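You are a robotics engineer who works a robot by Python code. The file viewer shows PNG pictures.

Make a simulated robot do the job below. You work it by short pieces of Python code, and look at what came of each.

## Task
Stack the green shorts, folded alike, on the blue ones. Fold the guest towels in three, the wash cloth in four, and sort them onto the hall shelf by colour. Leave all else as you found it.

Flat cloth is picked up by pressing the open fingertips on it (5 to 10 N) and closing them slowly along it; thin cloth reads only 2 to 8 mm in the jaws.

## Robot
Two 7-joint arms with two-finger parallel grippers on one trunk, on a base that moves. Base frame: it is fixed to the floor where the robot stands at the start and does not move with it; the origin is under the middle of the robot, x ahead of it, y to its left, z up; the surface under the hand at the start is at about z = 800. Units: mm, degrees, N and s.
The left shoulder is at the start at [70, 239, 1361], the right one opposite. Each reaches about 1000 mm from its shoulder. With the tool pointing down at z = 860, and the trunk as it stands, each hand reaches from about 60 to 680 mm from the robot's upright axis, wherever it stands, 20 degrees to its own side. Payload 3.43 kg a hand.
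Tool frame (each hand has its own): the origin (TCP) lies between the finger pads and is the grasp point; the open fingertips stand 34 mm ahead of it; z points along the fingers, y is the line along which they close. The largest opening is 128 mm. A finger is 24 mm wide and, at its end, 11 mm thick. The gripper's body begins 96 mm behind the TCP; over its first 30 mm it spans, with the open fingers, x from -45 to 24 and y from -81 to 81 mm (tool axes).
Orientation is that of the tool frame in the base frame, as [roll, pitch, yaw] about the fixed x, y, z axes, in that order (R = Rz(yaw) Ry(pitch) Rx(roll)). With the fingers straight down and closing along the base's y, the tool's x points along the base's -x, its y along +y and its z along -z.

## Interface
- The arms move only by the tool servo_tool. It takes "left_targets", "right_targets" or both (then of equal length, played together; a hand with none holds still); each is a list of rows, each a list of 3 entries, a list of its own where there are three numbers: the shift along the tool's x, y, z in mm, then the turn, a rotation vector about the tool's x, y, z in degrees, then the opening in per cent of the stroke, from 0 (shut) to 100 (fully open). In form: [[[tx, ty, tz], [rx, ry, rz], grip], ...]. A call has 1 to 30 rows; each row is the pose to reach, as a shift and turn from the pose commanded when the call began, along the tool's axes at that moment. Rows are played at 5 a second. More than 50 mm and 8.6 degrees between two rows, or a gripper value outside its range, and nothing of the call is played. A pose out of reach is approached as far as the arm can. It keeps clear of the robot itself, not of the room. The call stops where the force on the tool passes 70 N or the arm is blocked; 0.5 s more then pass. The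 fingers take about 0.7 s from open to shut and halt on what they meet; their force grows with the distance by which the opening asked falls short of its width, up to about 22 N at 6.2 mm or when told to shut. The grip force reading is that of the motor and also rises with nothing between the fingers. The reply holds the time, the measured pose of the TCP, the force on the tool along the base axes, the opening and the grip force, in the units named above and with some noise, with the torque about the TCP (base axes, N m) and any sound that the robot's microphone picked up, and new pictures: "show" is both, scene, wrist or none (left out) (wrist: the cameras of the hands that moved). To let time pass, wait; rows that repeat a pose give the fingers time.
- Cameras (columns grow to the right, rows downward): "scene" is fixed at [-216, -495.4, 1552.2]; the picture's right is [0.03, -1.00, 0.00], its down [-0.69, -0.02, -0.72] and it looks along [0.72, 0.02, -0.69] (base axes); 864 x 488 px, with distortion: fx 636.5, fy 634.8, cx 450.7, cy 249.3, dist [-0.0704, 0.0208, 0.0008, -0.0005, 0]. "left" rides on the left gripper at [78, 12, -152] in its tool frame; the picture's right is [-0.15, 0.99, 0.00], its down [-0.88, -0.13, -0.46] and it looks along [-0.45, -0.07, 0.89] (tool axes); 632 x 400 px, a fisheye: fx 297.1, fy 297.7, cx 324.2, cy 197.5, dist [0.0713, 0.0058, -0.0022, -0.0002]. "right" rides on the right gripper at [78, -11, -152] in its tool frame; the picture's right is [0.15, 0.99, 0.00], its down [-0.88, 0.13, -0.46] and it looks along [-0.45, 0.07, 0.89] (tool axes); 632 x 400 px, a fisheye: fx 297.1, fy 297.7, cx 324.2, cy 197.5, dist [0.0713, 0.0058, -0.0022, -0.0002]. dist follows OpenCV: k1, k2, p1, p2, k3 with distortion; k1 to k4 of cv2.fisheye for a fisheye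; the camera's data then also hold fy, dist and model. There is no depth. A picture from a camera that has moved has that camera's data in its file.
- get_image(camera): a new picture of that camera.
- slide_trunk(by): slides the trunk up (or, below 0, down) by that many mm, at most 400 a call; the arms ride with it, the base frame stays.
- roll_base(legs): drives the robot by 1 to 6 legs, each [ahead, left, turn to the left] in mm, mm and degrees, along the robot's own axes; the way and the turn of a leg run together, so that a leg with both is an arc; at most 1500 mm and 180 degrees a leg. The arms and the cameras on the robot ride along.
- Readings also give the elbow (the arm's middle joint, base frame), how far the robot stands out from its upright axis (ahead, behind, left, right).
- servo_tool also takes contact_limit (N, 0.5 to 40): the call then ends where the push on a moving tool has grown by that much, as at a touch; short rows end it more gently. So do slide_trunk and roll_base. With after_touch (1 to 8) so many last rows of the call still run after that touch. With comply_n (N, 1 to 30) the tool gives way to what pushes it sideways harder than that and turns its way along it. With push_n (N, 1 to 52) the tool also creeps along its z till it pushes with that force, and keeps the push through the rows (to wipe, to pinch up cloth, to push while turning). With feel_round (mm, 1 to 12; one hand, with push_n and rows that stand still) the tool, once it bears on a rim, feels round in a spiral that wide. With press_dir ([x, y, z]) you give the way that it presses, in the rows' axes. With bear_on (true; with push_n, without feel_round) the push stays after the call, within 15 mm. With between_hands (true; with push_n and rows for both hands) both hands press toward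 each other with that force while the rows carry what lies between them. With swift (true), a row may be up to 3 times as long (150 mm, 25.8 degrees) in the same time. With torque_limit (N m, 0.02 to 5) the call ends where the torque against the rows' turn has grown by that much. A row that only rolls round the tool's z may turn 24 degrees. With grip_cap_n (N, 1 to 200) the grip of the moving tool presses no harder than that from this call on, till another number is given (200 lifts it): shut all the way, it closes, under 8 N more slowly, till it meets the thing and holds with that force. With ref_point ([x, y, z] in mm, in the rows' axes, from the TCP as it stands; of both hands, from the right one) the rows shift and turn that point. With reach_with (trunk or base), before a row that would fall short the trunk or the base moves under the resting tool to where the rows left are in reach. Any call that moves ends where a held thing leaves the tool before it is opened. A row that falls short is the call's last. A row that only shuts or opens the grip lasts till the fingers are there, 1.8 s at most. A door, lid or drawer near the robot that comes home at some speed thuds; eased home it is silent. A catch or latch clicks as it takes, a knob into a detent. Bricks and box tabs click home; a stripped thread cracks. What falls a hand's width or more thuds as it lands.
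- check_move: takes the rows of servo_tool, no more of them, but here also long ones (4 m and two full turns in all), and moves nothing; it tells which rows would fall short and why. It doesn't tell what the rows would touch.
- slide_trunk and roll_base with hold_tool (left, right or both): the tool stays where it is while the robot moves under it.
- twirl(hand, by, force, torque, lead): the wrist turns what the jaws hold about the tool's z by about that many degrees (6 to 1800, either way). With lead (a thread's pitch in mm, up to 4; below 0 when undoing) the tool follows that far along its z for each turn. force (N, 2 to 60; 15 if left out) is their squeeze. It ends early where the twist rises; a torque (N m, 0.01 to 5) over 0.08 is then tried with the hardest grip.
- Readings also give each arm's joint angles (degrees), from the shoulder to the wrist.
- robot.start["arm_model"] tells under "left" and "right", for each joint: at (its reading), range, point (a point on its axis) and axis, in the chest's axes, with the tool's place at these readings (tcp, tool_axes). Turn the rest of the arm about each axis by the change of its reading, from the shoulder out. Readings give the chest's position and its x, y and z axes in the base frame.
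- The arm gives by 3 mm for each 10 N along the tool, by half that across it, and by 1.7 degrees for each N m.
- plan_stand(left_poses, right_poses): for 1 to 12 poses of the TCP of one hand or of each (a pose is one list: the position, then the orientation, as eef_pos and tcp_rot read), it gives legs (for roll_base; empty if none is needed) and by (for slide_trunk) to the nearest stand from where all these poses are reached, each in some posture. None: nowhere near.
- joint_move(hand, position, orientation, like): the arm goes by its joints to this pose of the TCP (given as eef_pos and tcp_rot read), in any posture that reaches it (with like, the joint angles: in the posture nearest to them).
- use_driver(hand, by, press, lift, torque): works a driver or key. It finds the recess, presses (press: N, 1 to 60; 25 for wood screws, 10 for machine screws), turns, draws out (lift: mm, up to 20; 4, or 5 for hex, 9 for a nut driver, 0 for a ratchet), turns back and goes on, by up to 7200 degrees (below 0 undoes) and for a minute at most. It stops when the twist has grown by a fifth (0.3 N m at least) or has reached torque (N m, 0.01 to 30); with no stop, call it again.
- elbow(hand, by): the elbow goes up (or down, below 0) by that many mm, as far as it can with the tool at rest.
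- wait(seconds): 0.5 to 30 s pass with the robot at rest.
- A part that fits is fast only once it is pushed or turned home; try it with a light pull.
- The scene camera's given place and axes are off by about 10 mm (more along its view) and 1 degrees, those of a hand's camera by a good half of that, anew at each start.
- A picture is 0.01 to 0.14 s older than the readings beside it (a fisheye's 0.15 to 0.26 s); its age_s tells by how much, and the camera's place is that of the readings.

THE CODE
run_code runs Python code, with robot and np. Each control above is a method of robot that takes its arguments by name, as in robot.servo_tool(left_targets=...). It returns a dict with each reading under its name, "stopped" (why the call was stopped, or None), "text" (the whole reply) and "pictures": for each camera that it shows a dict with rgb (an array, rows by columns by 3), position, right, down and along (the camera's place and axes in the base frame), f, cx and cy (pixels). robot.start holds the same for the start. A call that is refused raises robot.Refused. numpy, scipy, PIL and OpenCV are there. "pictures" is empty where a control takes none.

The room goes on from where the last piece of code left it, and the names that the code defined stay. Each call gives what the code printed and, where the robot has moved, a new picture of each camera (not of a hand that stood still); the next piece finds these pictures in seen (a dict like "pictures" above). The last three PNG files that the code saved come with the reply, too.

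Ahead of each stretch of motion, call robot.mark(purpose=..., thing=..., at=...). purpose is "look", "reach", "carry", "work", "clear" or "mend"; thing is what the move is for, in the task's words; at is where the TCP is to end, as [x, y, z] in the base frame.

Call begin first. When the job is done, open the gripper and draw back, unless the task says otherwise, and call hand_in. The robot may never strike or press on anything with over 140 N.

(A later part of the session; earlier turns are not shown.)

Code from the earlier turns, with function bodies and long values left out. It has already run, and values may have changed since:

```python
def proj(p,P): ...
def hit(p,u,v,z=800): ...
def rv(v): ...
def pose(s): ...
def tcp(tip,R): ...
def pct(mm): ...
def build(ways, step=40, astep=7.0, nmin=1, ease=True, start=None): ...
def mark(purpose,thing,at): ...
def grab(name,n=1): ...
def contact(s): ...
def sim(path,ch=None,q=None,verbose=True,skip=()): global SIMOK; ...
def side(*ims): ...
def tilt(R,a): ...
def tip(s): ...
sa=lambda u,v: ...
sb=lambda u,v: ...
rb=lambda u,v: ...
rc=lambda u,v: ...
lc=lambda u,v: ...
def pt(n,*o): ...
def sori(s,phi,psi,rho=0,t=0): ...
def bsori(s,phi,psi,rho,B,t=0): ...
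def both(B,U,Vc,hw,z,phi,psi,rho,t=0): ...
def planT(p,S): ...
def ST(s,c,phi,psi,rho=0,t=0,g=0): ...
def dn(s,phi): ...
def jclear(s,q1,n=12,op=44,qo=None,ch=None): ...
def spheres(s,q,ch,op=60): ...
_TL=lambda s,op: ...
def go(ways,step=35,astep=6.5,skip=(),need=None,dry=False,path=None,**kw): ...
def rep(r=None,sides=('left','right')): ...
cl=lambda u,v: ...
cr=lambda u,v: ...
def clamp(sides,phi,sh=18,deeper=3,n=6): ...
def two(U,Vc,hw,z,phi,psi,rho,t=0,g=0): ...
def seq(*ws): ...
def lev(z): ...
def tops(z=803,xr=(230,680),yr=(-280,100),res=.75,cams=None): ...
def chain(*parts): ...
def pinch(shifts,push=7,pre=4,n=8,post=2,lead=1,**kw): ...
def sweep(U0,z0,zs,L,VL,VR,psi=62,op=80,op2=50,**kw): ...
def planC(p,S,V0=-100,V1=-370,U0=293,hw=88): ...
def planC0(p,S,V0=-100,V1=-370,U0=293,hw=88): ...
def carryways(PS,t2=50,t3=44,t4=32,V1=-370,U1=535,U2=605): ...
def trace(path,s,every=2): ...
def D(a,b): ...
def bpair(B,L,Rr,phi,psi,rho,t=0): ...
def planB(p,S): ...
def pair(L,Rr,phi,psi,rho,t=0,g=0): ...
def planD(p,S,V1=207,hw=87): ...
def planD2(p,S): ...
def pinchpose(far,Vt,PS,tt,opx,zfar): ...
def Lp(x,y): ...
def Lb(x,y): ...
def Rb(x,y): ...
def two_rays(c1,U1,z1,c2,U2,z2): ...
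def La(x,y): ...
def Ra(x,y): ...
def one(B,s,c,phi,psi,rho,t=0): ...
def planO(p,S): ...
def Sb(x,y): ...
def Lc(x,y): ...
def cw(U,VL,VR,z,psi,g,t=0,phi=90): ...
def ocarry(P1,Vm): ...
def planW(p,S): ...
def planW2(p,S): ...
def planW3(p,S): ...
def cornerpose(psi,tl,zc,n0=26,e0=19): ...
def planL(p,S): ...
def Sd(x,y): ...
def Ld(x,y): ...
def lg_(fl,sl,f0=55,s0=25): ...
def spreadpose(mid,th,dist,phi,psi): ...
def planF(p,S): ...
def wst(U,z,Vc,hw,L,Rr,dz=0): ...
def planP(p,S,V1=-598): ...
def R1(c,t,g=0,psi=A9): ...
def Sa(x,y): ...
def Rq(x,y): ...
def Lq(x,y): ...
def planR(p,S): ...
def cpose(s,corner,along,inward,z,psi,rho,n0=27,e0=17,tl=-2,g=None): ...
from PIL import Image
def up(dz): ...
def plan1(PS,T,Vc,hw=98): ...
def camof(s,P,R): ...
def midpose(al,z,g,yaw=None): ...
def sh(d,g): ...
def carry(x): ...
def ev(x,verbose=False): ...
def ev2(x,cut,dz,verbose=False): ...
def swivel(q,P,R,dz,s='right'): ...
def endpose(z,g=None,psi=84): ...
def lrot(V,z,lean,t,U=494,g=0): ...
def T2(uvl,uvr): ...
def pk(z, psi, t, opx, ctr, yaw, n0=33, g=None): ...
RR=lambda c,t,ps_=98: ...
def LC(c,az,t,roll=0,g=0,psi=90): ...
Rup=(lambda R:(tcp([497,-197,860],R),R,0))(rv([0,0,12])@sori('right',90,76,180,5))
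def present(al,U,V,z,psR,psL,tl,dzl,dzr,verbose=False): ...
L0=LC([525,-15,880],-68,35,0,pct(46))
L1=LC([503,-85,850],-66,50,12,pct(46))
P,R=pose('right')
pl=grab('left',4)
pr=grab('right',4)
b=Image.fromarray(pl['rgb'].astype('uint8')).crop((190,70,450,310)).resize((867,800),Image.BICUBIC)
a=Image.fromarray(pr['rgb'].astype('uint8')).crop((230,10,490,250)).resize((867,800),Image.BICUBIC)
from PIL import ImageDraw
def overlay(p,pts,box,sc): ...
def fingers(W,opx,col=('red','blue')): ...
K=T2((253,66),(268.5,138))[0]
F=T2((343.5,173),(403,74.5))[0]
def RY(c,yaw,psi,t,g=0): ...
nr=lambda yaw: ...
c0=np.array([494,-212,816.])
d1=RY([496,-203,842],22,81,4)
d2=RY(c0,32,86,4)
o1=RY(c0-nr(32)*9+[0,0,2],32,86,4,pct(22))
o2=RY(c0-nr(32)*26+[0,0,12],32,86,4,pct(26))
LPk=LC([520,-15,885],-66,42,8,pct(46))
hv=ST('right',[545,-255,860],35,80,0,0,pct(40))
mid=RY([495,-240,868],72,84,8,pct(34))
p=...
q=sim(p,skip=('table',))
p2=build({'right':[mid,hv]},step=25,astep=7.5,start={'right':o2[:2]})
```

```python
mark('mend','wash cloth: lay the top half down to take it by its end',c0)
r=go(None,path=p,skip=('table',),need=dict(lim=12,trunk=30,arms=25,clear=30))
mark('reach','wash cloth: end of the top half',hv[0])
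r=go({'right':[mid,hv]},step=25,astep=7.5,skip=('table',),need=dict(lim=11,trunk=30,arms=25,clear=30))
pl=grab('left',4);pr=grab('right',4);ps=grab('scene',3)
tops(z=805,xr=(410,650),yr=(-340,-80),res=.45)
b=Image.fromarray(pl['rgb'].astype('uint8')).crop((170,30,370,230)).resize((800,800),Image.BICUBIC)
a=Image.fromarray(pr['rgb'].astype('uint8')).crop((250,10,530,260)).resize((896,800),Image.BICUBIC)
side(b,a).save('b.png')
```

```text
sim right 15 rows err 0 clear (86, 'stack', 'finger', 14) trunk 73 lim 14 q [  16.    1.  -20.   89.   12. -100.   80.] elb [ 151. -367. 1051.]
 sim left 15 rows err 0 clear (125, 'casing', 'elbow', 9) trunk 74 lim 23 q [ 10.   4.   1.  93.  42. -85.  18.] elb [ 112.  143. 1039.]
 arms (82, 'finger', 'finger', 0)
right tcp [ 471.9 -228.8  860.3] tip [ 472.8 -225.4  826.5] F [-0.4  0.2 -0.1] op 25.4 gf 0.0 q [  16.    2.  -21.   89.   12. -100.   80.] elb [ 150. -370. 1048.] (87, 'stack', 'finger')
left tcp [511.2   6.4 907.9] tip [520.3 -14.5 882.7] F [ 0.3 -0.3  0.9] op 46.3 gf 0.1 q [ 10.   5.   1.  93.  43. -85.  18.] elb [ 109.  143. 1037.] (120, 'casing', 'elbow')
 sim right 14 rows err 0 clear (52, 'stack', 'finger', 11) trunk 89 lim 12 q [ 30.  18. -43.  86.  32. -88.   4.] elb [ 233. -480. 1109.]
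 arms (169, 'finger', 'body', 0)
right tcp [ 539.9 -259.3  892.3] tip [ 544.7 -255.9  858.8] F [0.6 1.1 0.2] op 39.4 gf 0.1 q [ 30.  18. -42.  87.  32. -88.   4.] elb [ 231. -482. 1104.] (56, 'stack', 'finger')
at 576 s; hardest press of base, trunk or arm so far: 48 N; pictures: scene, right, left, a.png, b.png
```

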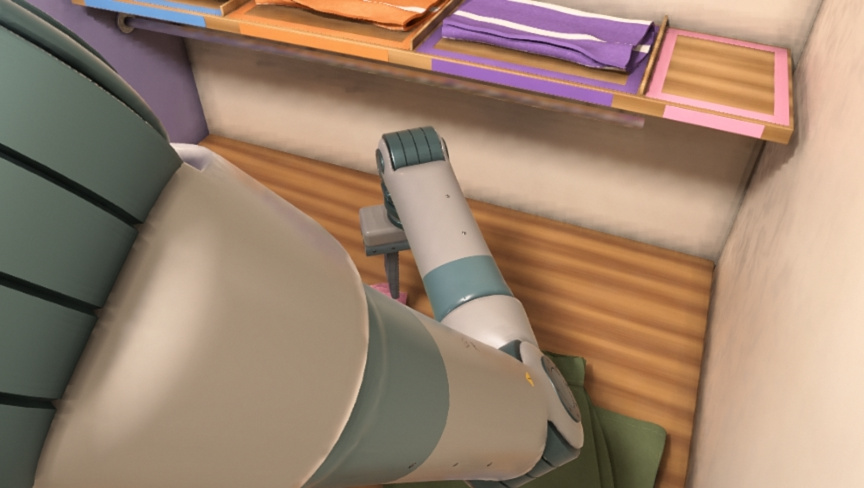

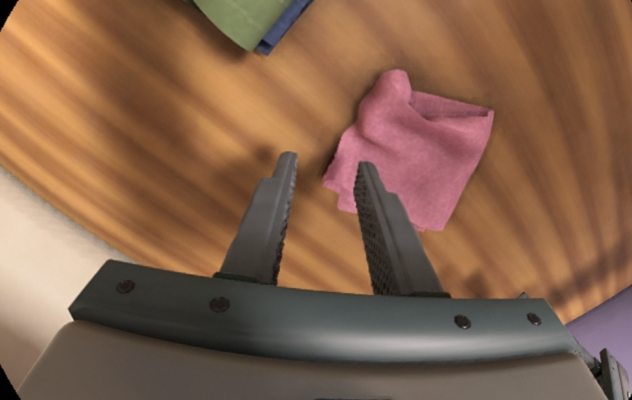

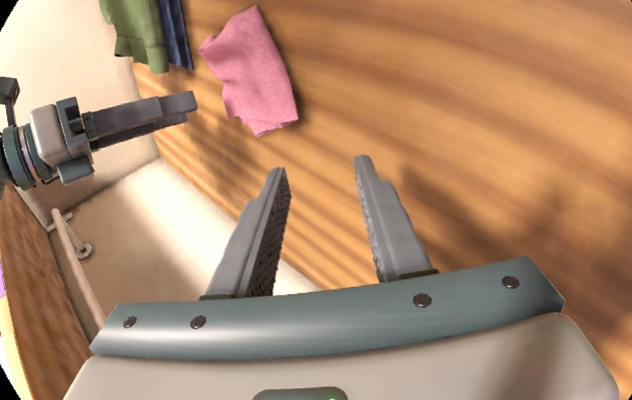

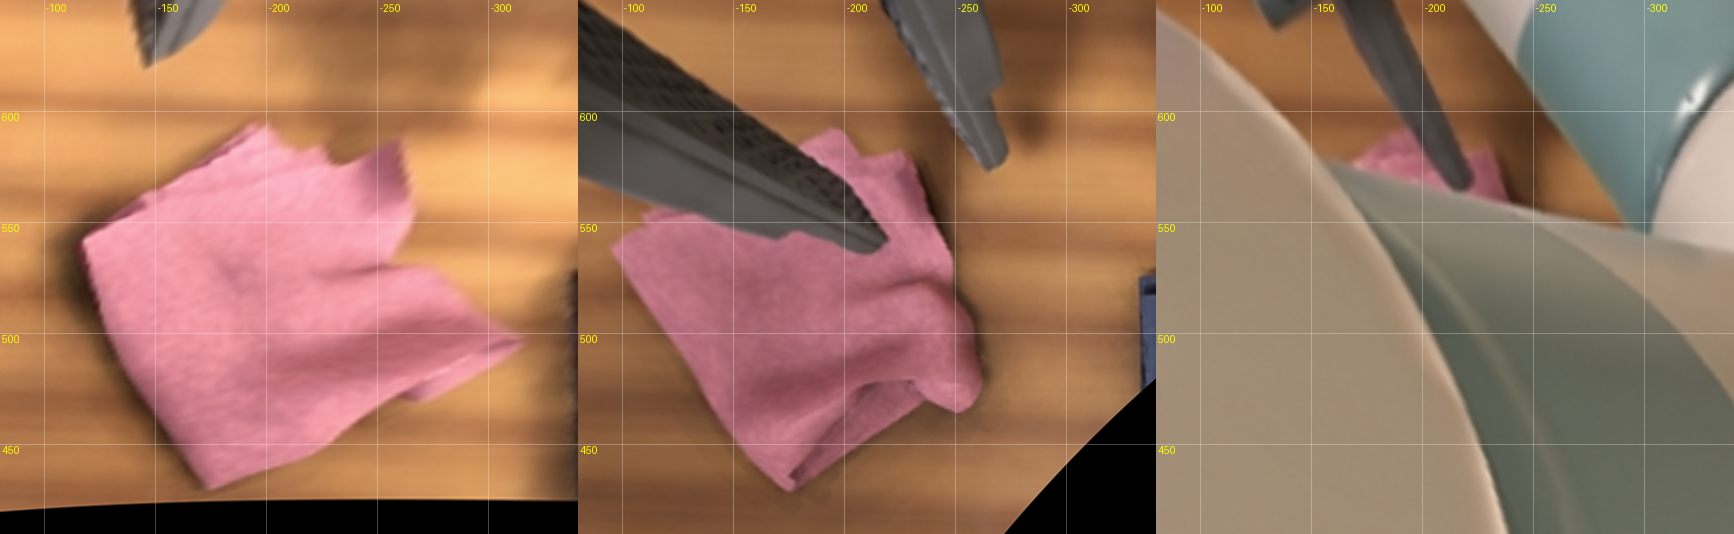

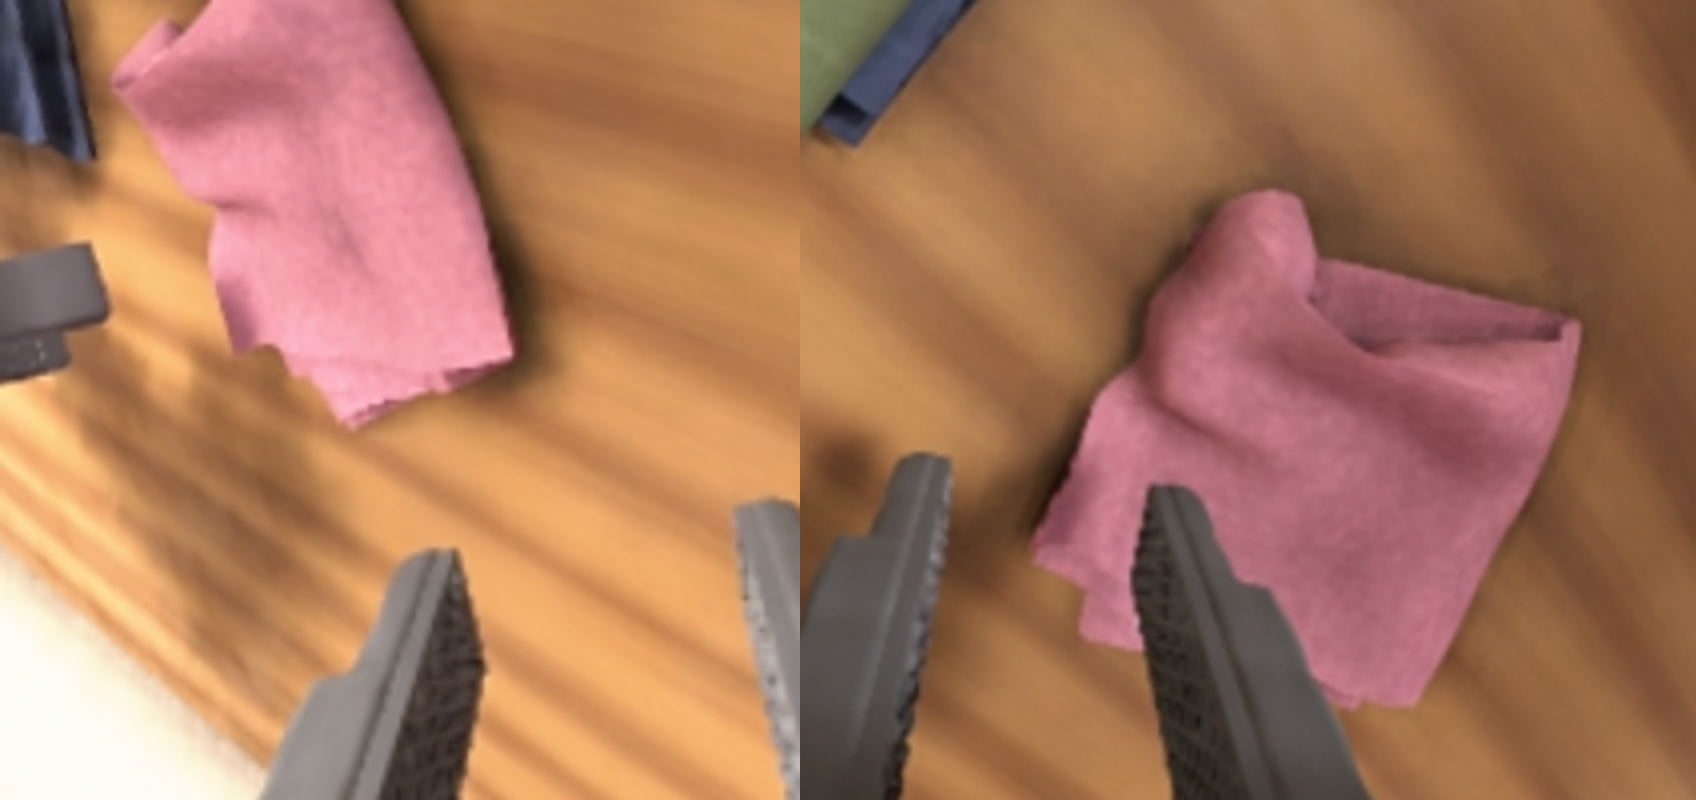

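```python
print('closed corner',T2((197.7,51),(396,69.4)))
print('top far corner',T2((229.2,117.6),(323,183)))
print('notch',T2((223.4,81),(357,123.6)))
print('2nd far corner',T2((247,124),(338,208)))
print('lower closed corner',hit(pr,412,91,806),hit(pl,211,35,806))
print('K',T2((255,6),(493,110)))
```

```text
closed corner (array([ 475.88776173, -263.25481538,  830.60234813]), [array([-1.2, -6.5]), array([-7. , 10.1])])
top far corner (array([ 573.15756478, -232.88594213,  818.55303909]), [array([-0.,  0.]), array([ 0. , -0.1])])
notch (array([ 522.71519103, -246.35276667,  809.43868761]), [array([ 0. , -3.4]), array([-2.9,  4.8])])
2nd far corner (array([ 580.98716477, -203.99089128,  813.57343732]), [array([-1.,  4.]), array([ 2.7, -5.1])])
lower closed corner [ 470.55690603 -236.00929664  806.        ] [ 469.9991585  -267.82163858  806.        ]
K (array([ 430.05030845, -174.89801778,  804.56547484]), [array([-0.2, -1.1]), array([-1.,  1.])])
at 576 s; hardest press of base, trunk or arm so far: 48 N; pictures: none, as the robot has not moved
```

```python
op=42
a17=np.radians(17); CE=dict(corner=(476,-262),along=(np.cos(a17),np.sin(a17)),inward=(-np.sin(a17),np.cos(a17)))
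ep=lambda z:cpose('right',z=z,psi=84,rho=0,n0=31,e0=38,tl=-4,**CE)
mark('reach','wash cloth: pinch the end of the top half',ep(807)[0])
r=go({'right':[ep(836),ep(807)]},step=12,astep=6,skip=('table',),need=dict(lim=11,trunk=30,clear=30))
r=pinch({'right':np.array([*CE['inward'],0])*19},push=7,n=10,pre=4,post=5)
print(contact('right'))
pl=grab('left',4);pr=grab('right',4)
b=Image.fromarray(pl['rgb'].astype('uint8')).crop((160,0,340,180)).resize((800,800),Image.BICUBIC)
a=Image.fromarray(pr['rgb'].astype('uint8')).crop((250,20,530,270)).resize((896,800),Image.BICUBIC)
side(b,a).save('b.png')
```

```text
sim right 7 rows err 0 clear (54, 'stack', 'finger', 0) trunk 133 lim 24 q [ 26.  13. -39.  80.  28. -86.  18.] elb [ 213. -443. 1086.]
 arms (145, 'finger', 'body', 6)
right tcp [ 517.  -240.6  842.2] tip [ 519.6 -237.3  808.5] F [-0.3  0.5  0.5] op 41.3 gf 0.1 q [ 26.  12. -39.  80.  27. -87.  18.] elb [ 210. -444. 1085.] (61, 'stack', 'finger')
right tcp [ 515.4 -222.4  841. ] tip [ 517.9 -219.   807.3] F [ 1.2 -2.1  7.1] op 6.3 gf 12.3 q [ 26.  11. -40.  80.  26. -87.  19.] elb [ 208. -432. 1081.] (90, 'stack', 'body')
[ 506.48855726 -222.42463522  806.05222068]
at 582 s; hardest press of base, trunk or arm so far: 48 N; pictures: scene, right, b.png
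```

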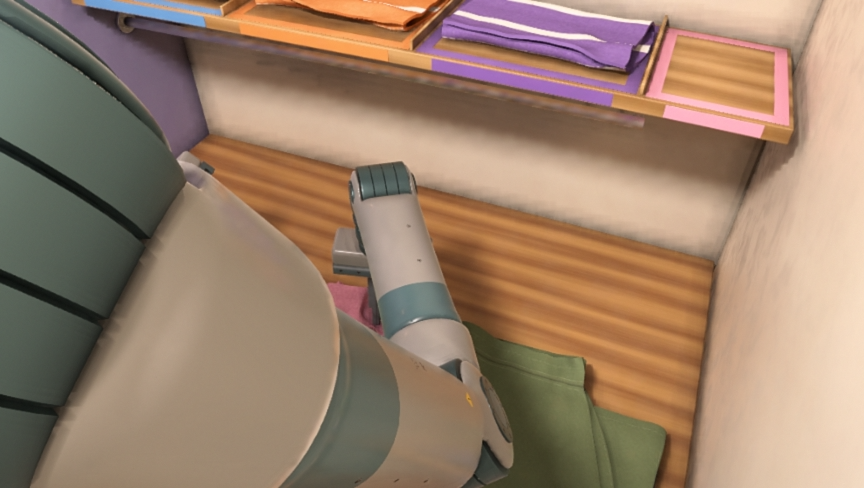

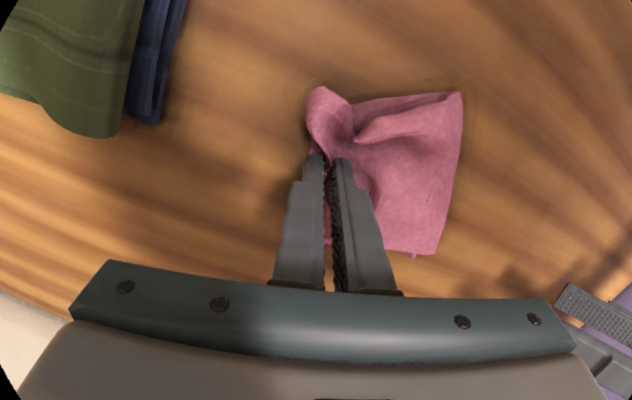

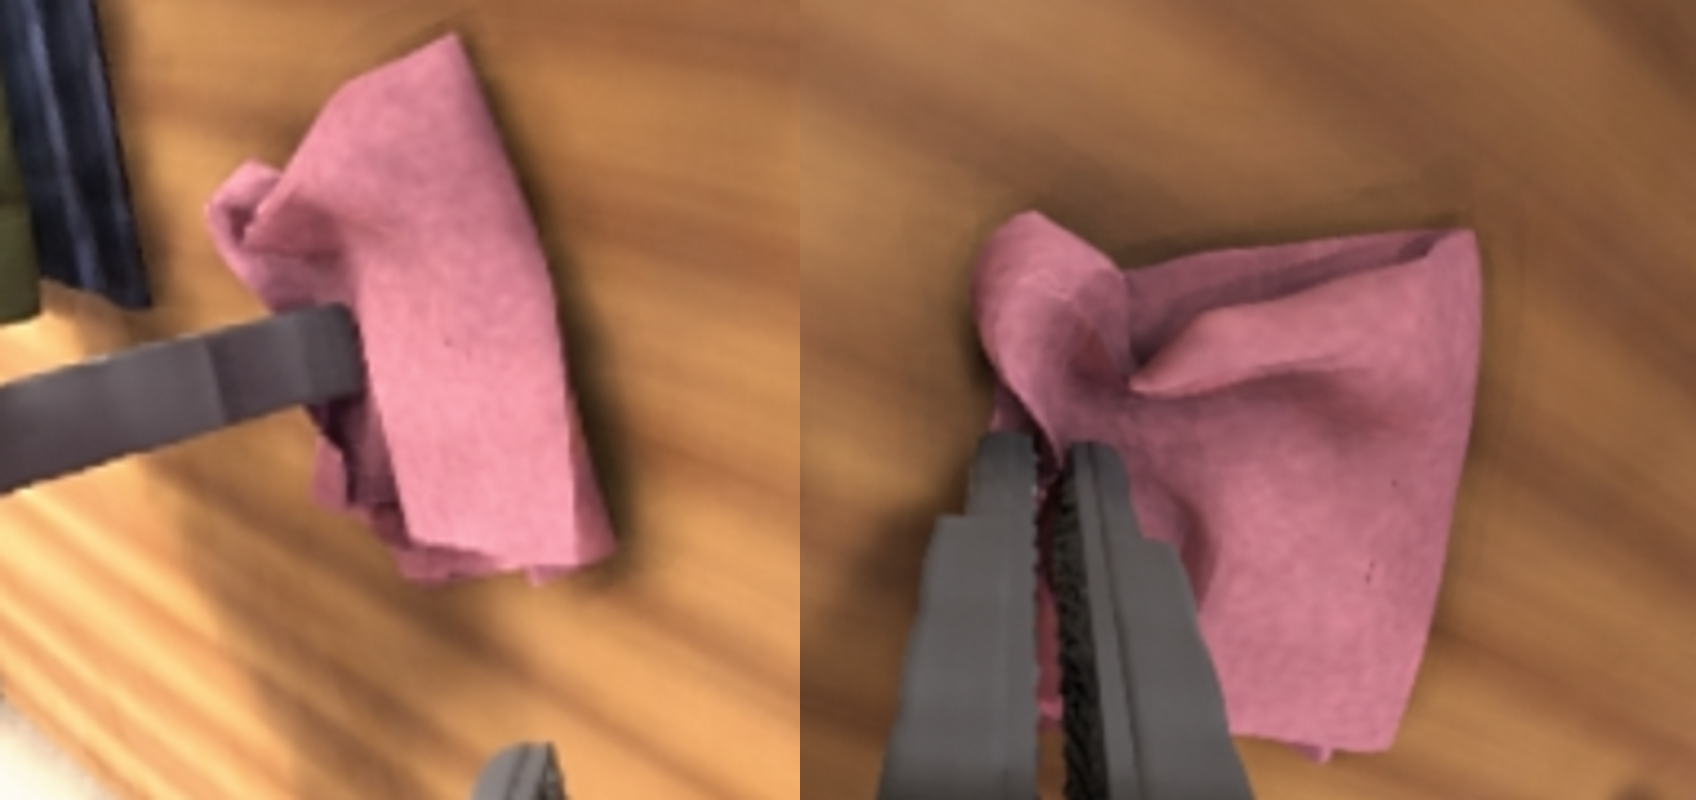

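```python
P,R=pose('right')
mark('work','wash cloth: lift the end of the top half',P+[0,0,42])
r=go({'right':[(P+np.array([*CE['inward'],0])*10+[0,0,44],R,0)]},step=5,ease=False,skip=('table',),need=dict(lim=11,trunk=26))
pl=grab('left',4);pr=grab('right',4)
b=Image.fromarray(pl['rgb'].astype('uint8')).crop((150,0,330,180)).resize((800,800),Image.BICUBIC)
a=Image.fromarray(pr['rgb'].astype('uint8')).crop((220,20,500,270)).resize((896,800),Image.BICUBIC)
side(b,a).save('b.png')
```

```text
sim right 10 rows err 0 clear (88, 'shelf', 'wrist', 9) trunk 128 lim 22 q [ 27.  11. -39.  85.  27. -93.  21.] elb [ 220. -431. 1088.]
 arms (128, 'finger', 'body', 0)
right tcp [ 508.2 -212.8  881.5] tip [ 510.8 -209.5  847.8] F [-0.1 -0.3  1.1] op 2.4 gf 21.9 q [ 26.  11. -39.  86.  27. -93.  21.] elb [ 213. -433. 1086.] (95, 'shelf', 'wrist')
at 584 s; hardest press of base, trunk or arm so far: 48 N; pictures: scene, right, b.png
```

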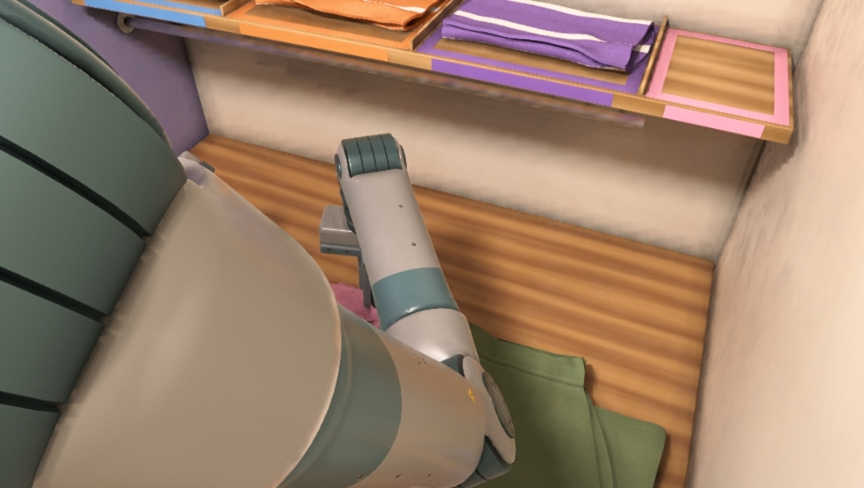

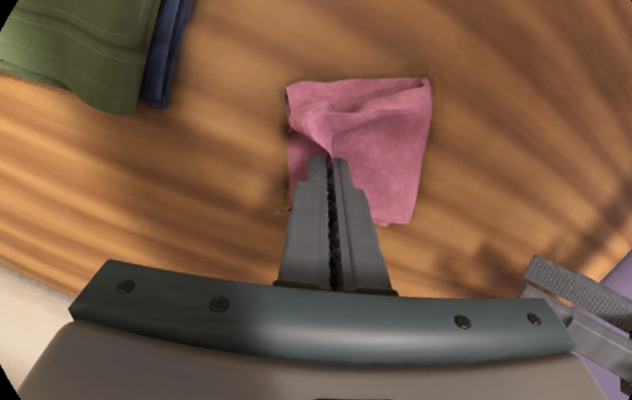

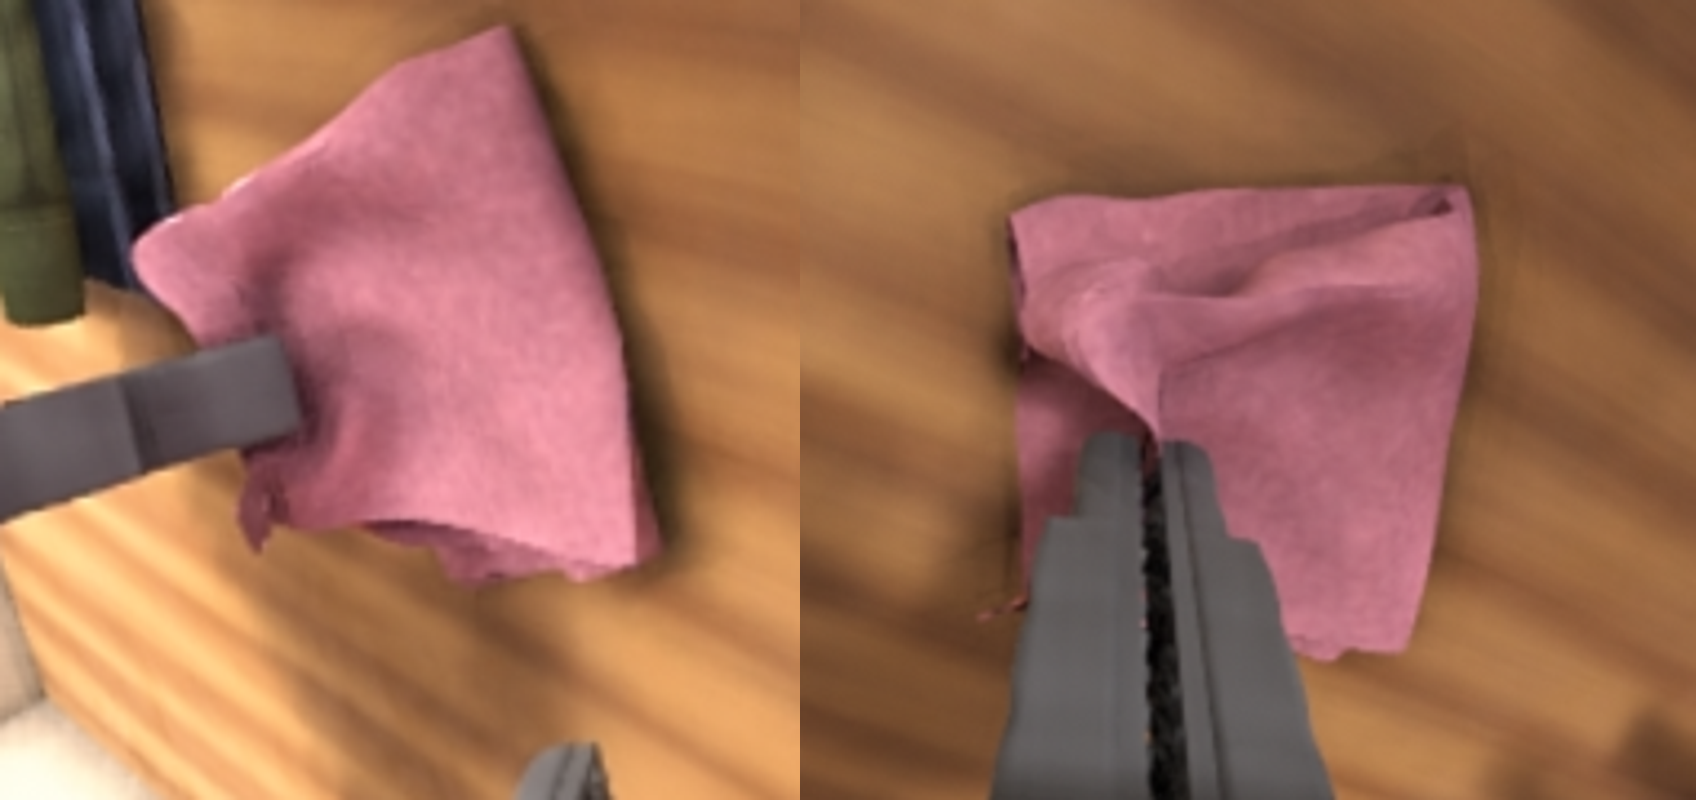

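```python
R2=rv([0,-5,0])@R
r=go({'right':[(tcp([499,-172,900],R2),R2,0)]},step=8,skip=('table',),need=dict(lim=11,trunk=26,arms=30))
pl=grab('left',4);pr=grab('right',4)
b=Image.fromarray(pl['rgb'].astype('uint8')).crop((120,0,330,200)).resize((840,800),Image.BICUBIC)
a=Image.fromarray(pr['rgb'].astype('uint8')).crop((190,20,470,270)).resize((896,800),Image.BICUBIC)
side(b,a).save('b.png')
```

```text
sim right 10 rows err 0 clear (94, 'shelf', 'wrist', 0) trunk 122 lim 16 q [ 26.  10. -41.  97.  23. -99.  27.] elb [ 212. -419. 1082.]
 arms (107, 'finger', 'finger', 9)
right tcp [ 494.6 -175.4  933.3] tip [ 500.  -172.   899.9] F [ 0.8 -0.9 -0.5] op 2.4 gf 21.9 q [ 26.   9. -41.  97.  22. -99.  27.] elb [ 213. -418. 1081.] (121, 'shelf', 'wrist')
at 587 s; hardest press of base, trunk or arm so far: 48 N; pictures: scene, right, b.png
```

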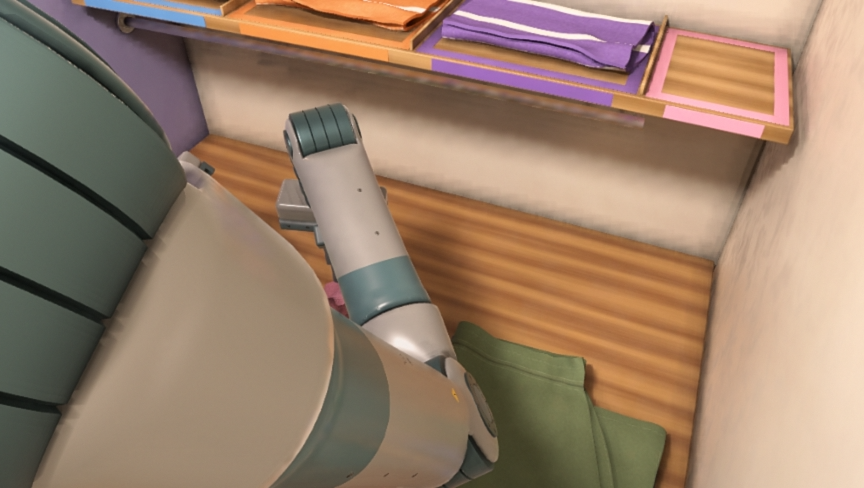

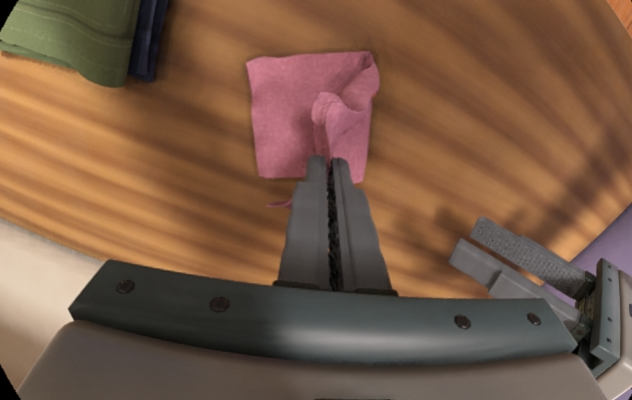

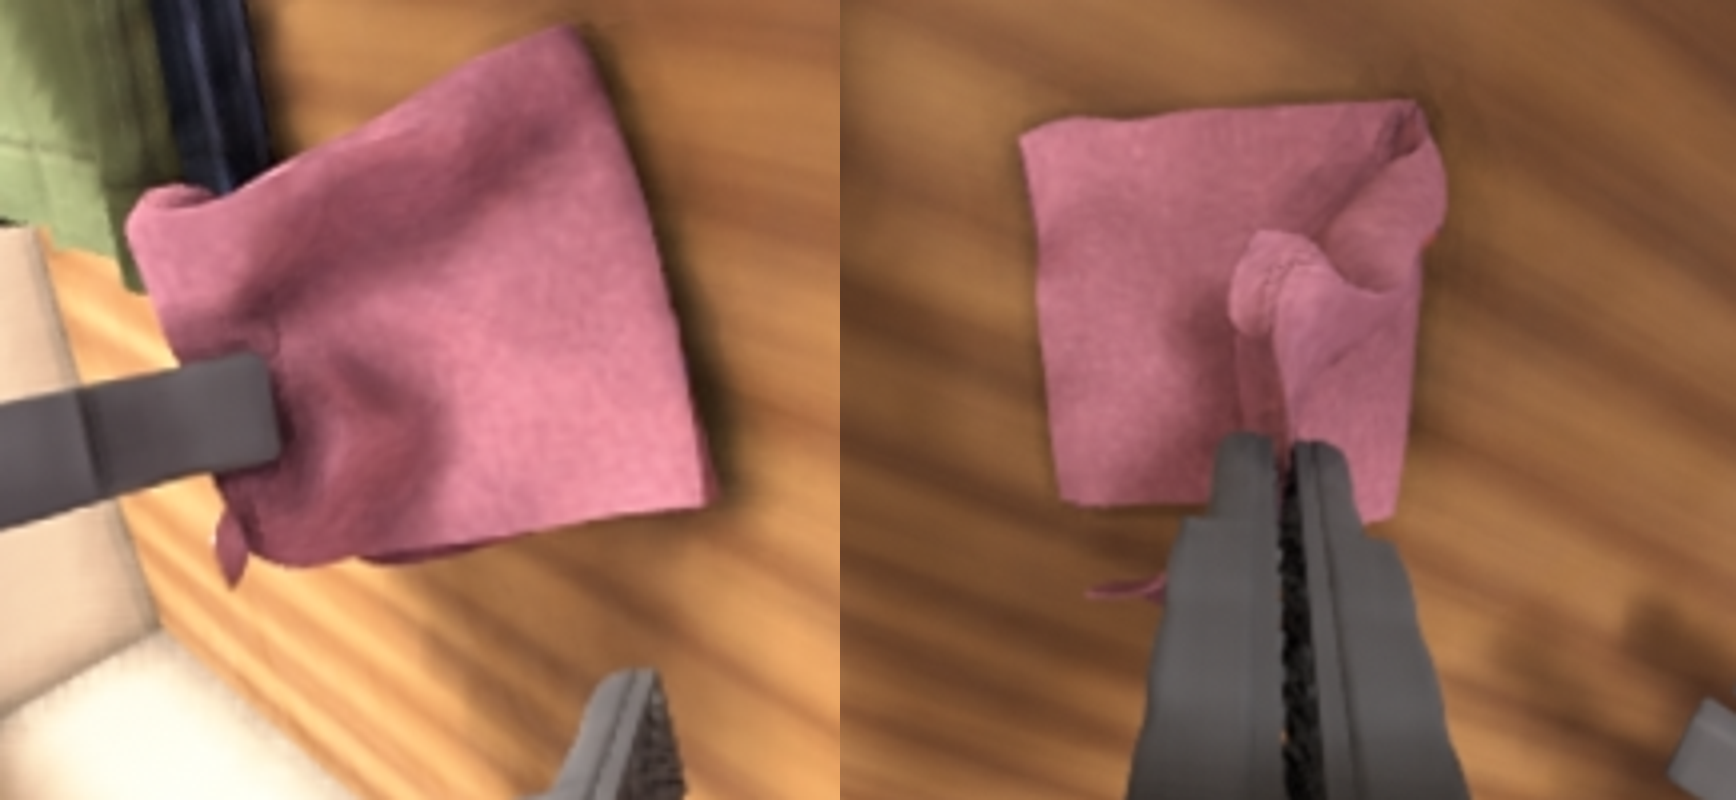

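```python
print('corner',T2((178,146.5),(267,205.5)),tip('right'))
print('top layer corner',T2((183,138),(320,200)))
pr=grab('right',8); pl=grab('left',8)
def enh(im): 
    a=np.array(im).astype(float); a=(a/255)**.7*255; return Image.fromarray(a.clip(0,255).astype('uint8'))
a=Image.fromarray(pr['rgb'].astype('uint8')).crop((255,80,375,220)).resize((840,980),Image.BICUBIC)
b=Image.fromarray(pl['rgb'].astype('uint8')).crop((150,90,280,170)).resize((1040,640),Image.BICUBIC)
side(enh(a),enh(b)).save('b.png')
```

```text
corner (array([ 550.61451953, -198.16580128,  903.82224373]), [array([ 2.7, -9. ]), array([-1.5, 13.8])]) [ 499.99184621 -171.9609368   899.91214589]
top layer corner (array([ 526.87263473, -166.64790433,  907.83736793]), [array([ 2.7, -9.6]), array([-1.8, 13.5])])
at 587 s; hardest press of base, trunk or arm so far: 48 N; pictures: b.png
```

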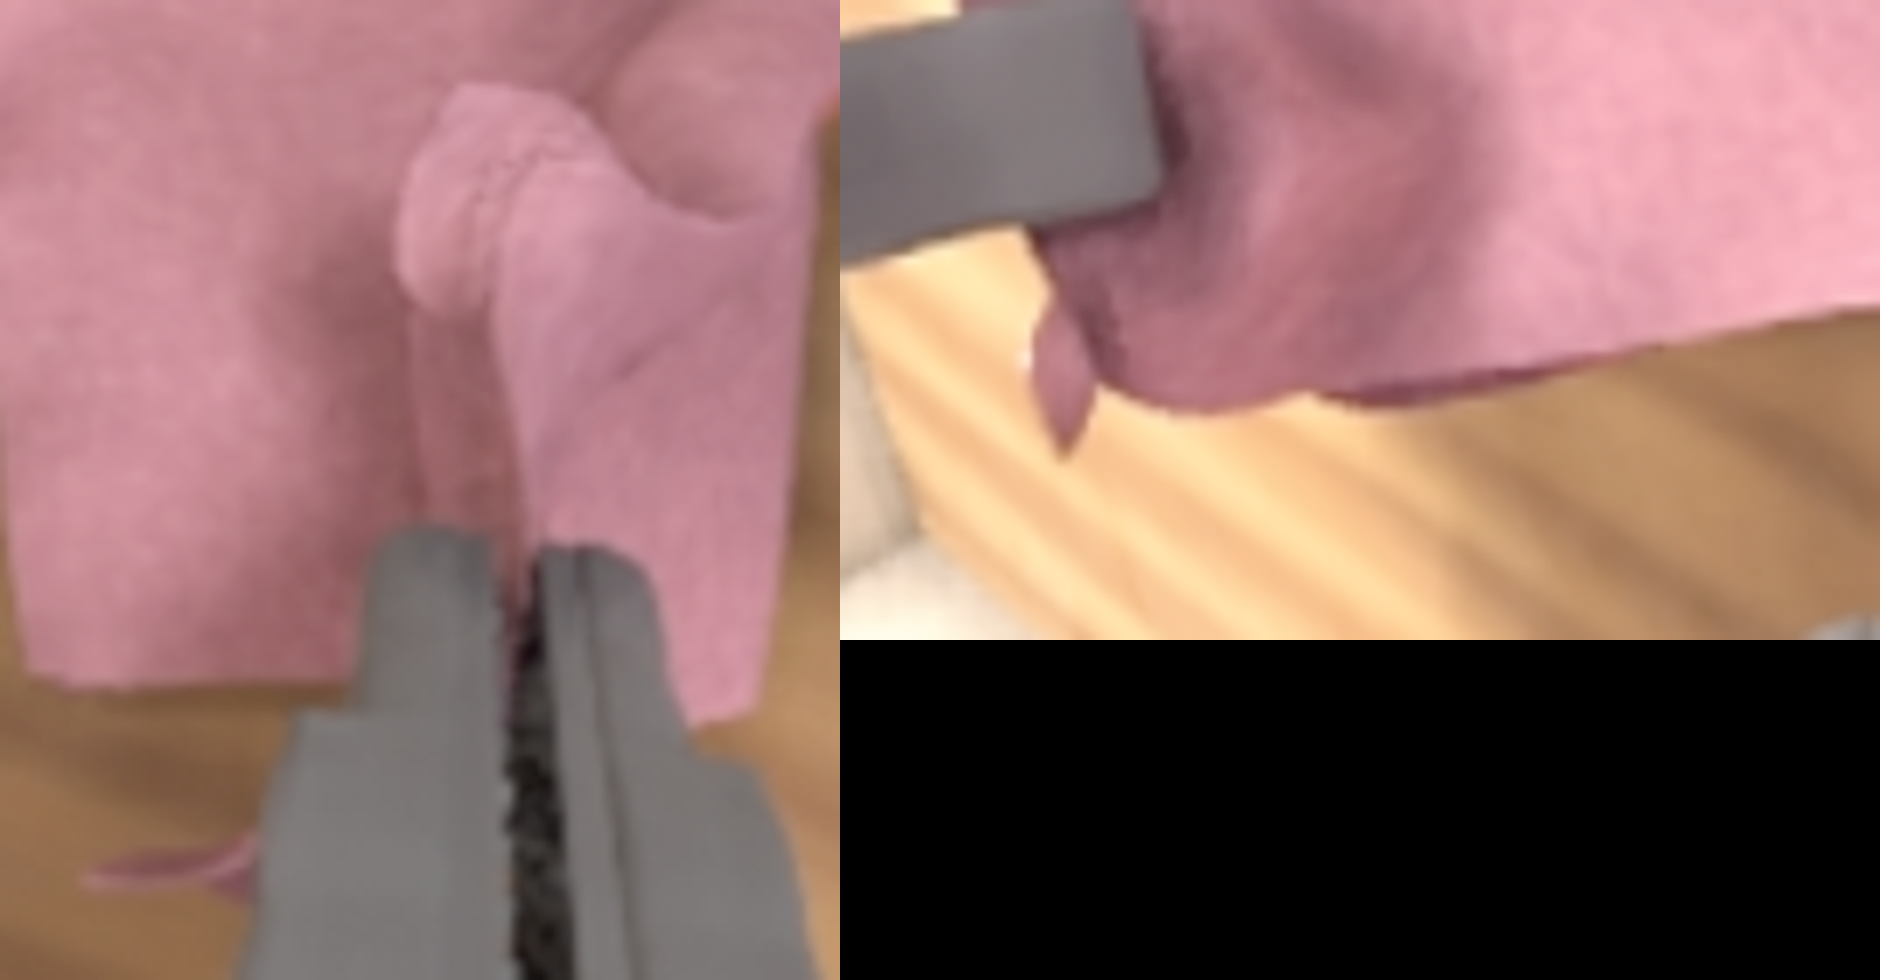

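```python
def RE(c,yaw,lean,t,g=0,psi=84):
    R=rv([0,-t,0])@rv([0,0,yaw])@rv([lean,0,0])@sori('right',0,psi,0); return (tcp(c,R),R,g)
print(pose('right')[1].round(2).T, RE([0,0,0],17,4,5)[1].round(2).T)
LPk=LC([560,95,915],-62,32,5,pct(46))
W=[RE([484,-120,893],18,0,4),RE([468,-72,862],19,-5,1),RE([457,-40,832],20,-8,0)]
p=build({'right':W,'left':[LC([545,55,905],-64,36,6,pct(46)),LPk,LPk]},step=14,astep=5)
mark('mend','wash cloth: open the second fold so the strip lies flat',W[-1][0])
r=go(None,path=p,skip=('table',),need=dict(lim=11,trunk=26,arms=35,clear=30))
pl=grab('left',4);pr=grab('right',4);ps=grab('scene',3)
tops(z=805,xr=(370,630),yr=(-300,40),res=.55)
b=Image.fromarray(pl['rgb'].astype('uint8')).crop((100,0,340,220)).resize((873,800),Image.BICUBIC)
a=Image.fromarray(pr['rgb'].astype('uint8')).crop((90,20,410,290)).resize((948,800),Image.BICUBIC)
side(b,a).save('b.png')
```

```text
[[-0.94 -0.28 -0.18]
 [-0.3   0.95  0.05]
 [ 0.16  0.1  -0.98]] [[-0.94 -0.28 -0.19]
 [-0.3   0.95  0.04]
 [ 0.17  0.1  -0.98]]
 sim right 15 rows err 0 clear (120, 'shelf', 'wrist', 0) trunk 71 lim 14 q [ 28.  -7. -55.  75.   9. -96.  34.] elb [ 217. -287. 1090.]
 sim left 15 rows err 0 clear (70, 'casing', 'elbow', 10) trunk 100 lim 21 q [ 18.  12.   3.  90.  39. -94.  26.] elb [ 165.  198. 1064.]
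 arms (90, 'cam', 'body', 14)
right tcp [453.7 -35.1 865.5] tip [458.9 -38.4 832.1] F [ 0.  -0.4 -0.6] op 2.4 gf 22.0 q [ 28.  -8. -55.  75.   8. -96.  34.] elb [ 214. -288. 1091.] (143, 'table', 'body')
left tcp [551.5 111.1 944.6] tip [559.9  95.3 915.7] F [ 0.6 -0.1 -0.5] op 46.3 gf 0.1 q [ 18.  12.   3.  91.  39. -94.  26.] elb [ 163.  196. 1065.] (69, 'casing', 'elbow')
at 590 s; hardest press of base, trunk or arm so far: 48 N; pictures: scene, right, left, a.png, b.png
```

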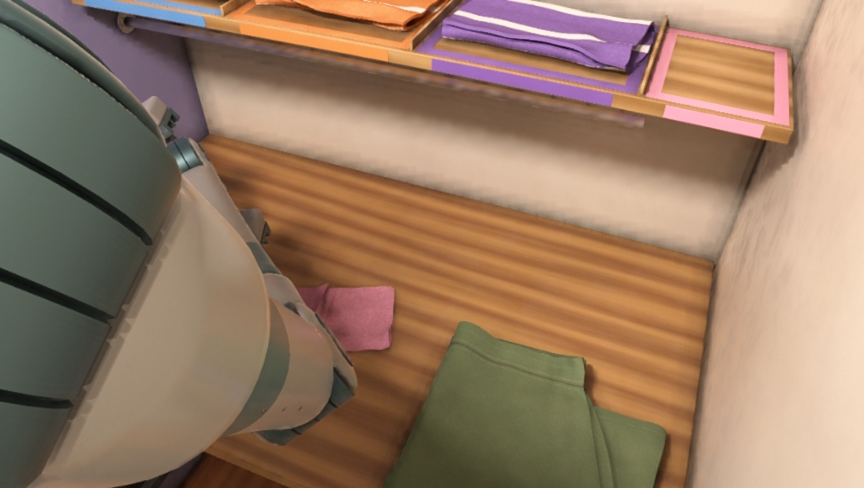

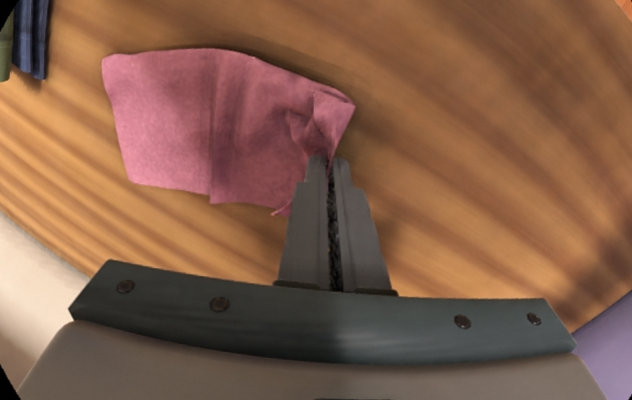

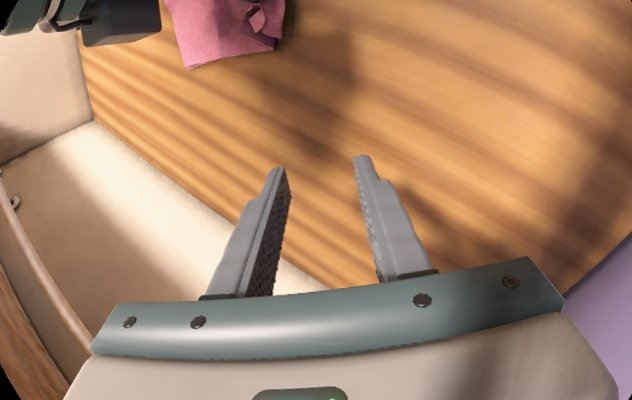

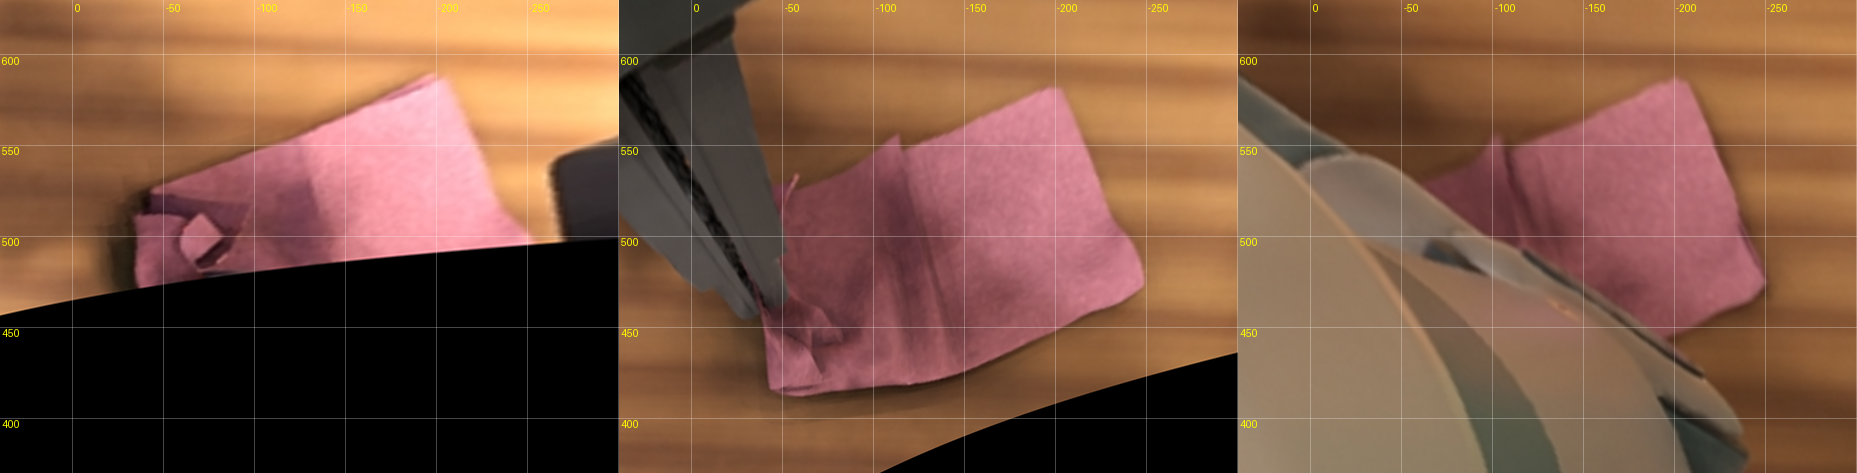

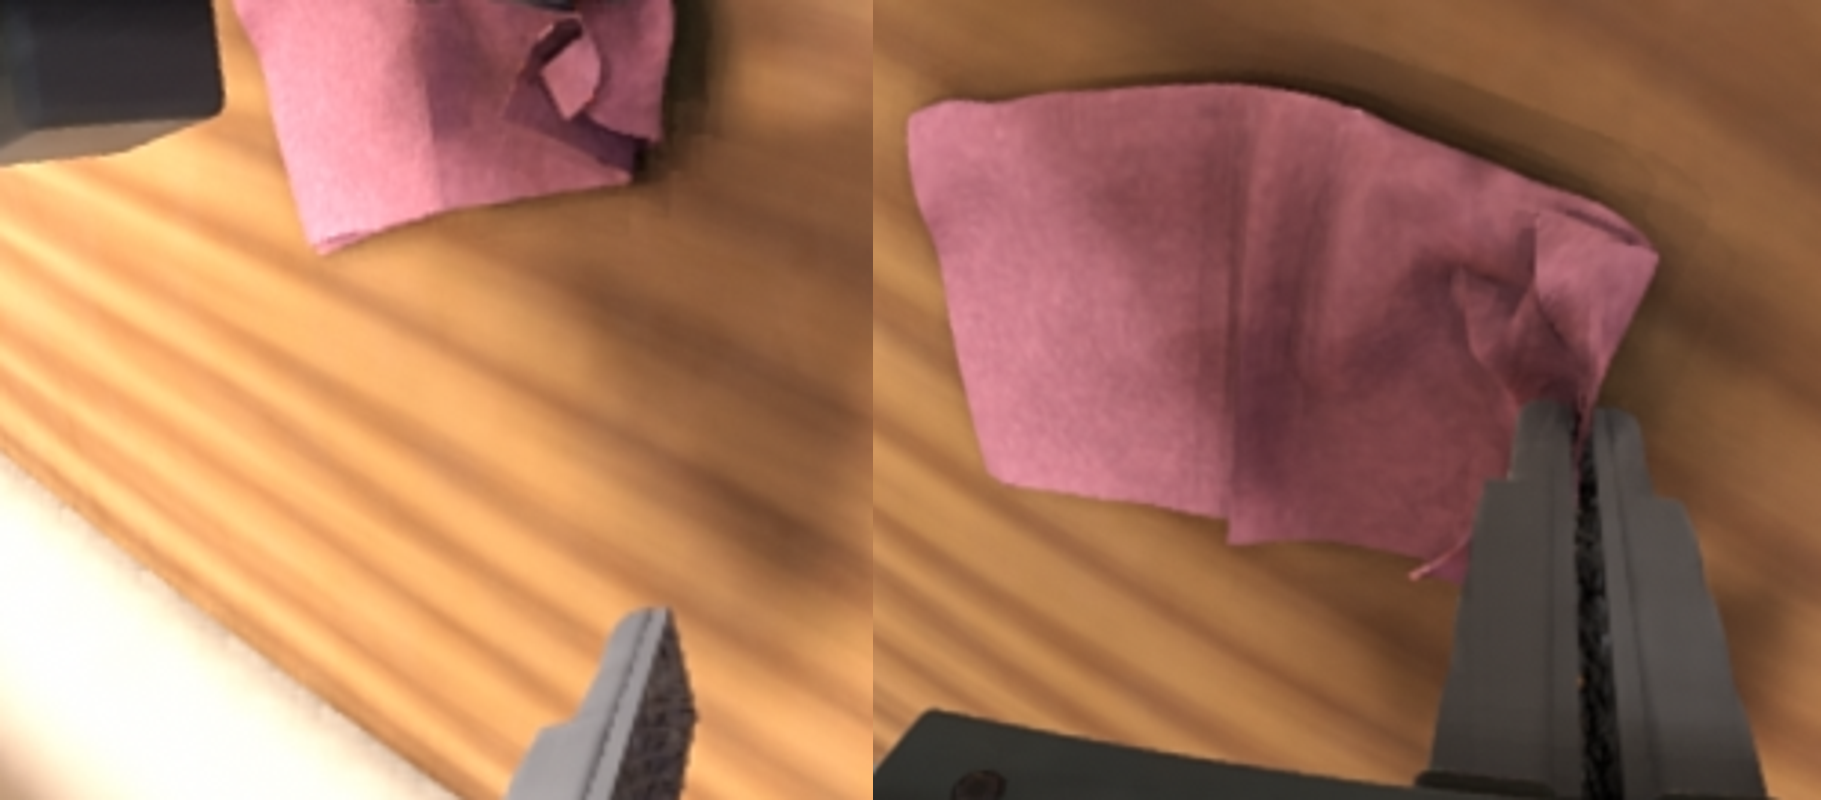

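```python
ax=np.array([np.cos(np.radians(111)),np.sin(np.radians(111)),0])
c0=np.array([448,-13,813.])
W=[RE(c0,21,-8,0)]
W2=[RE(c0+ax*12+[0,0,0],21,-6,0,pct(24)),RE(c0+ax*34+[0,0,3],21,-3,0,pct(24))]
W3=[RE(c0+ax*30+[0,0,40],21,0,1,pct(24)),RE(c0-ax*70+[0,0,48],21,4,2,pct(30))]
p=chain(({'right':W},dict(step=9,ease=False)),({'right':W2},dict(step=7,ease=False)),({'right':W3},dict(step=22)))
mark('mend','wash cloth: lay the strip end out flat',c0)
r=go(None,path=p,skip=('table',),need=dict(lim=11,trunk=26,arms=30,clear=30))
pl=grab('left',4);pr=grab('right',4);ps=grab('scene',3)
tops(z=805,xr=(350,630),yr=(-290,60),res=.55)
a=Image.fromarray(pr['rgb'].astype('uint8')).crop((130,10,530,290)).resize((1143,800),Image.BICUBIC)
a.save('b.png')
```

```text
sim right 18 rows err 0 clear (134, 'shelf', 'wrist', 17) trunk 55 lim 11 q [ 26.   0. -46.  86.  19. -95.  27.] elb [ 212. -347. 1080.]
 arms (54, 'cam', 'body', 10)
right tcp [468.2 -83.4 895.7] tip [471.7 -80.1 862. ] F [-0.1  1.4  0.3] op 28.6 gf 0.1 q [ 29.   3. -52.  87.  23. -94.  32.] elb [ 229. -368. 1085.] (138, 'shelf', 'wrist')
at 595 s; hardest press of base, trunk or arm so far: 48 N; pictures: scene, right, a.png, b.png
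```

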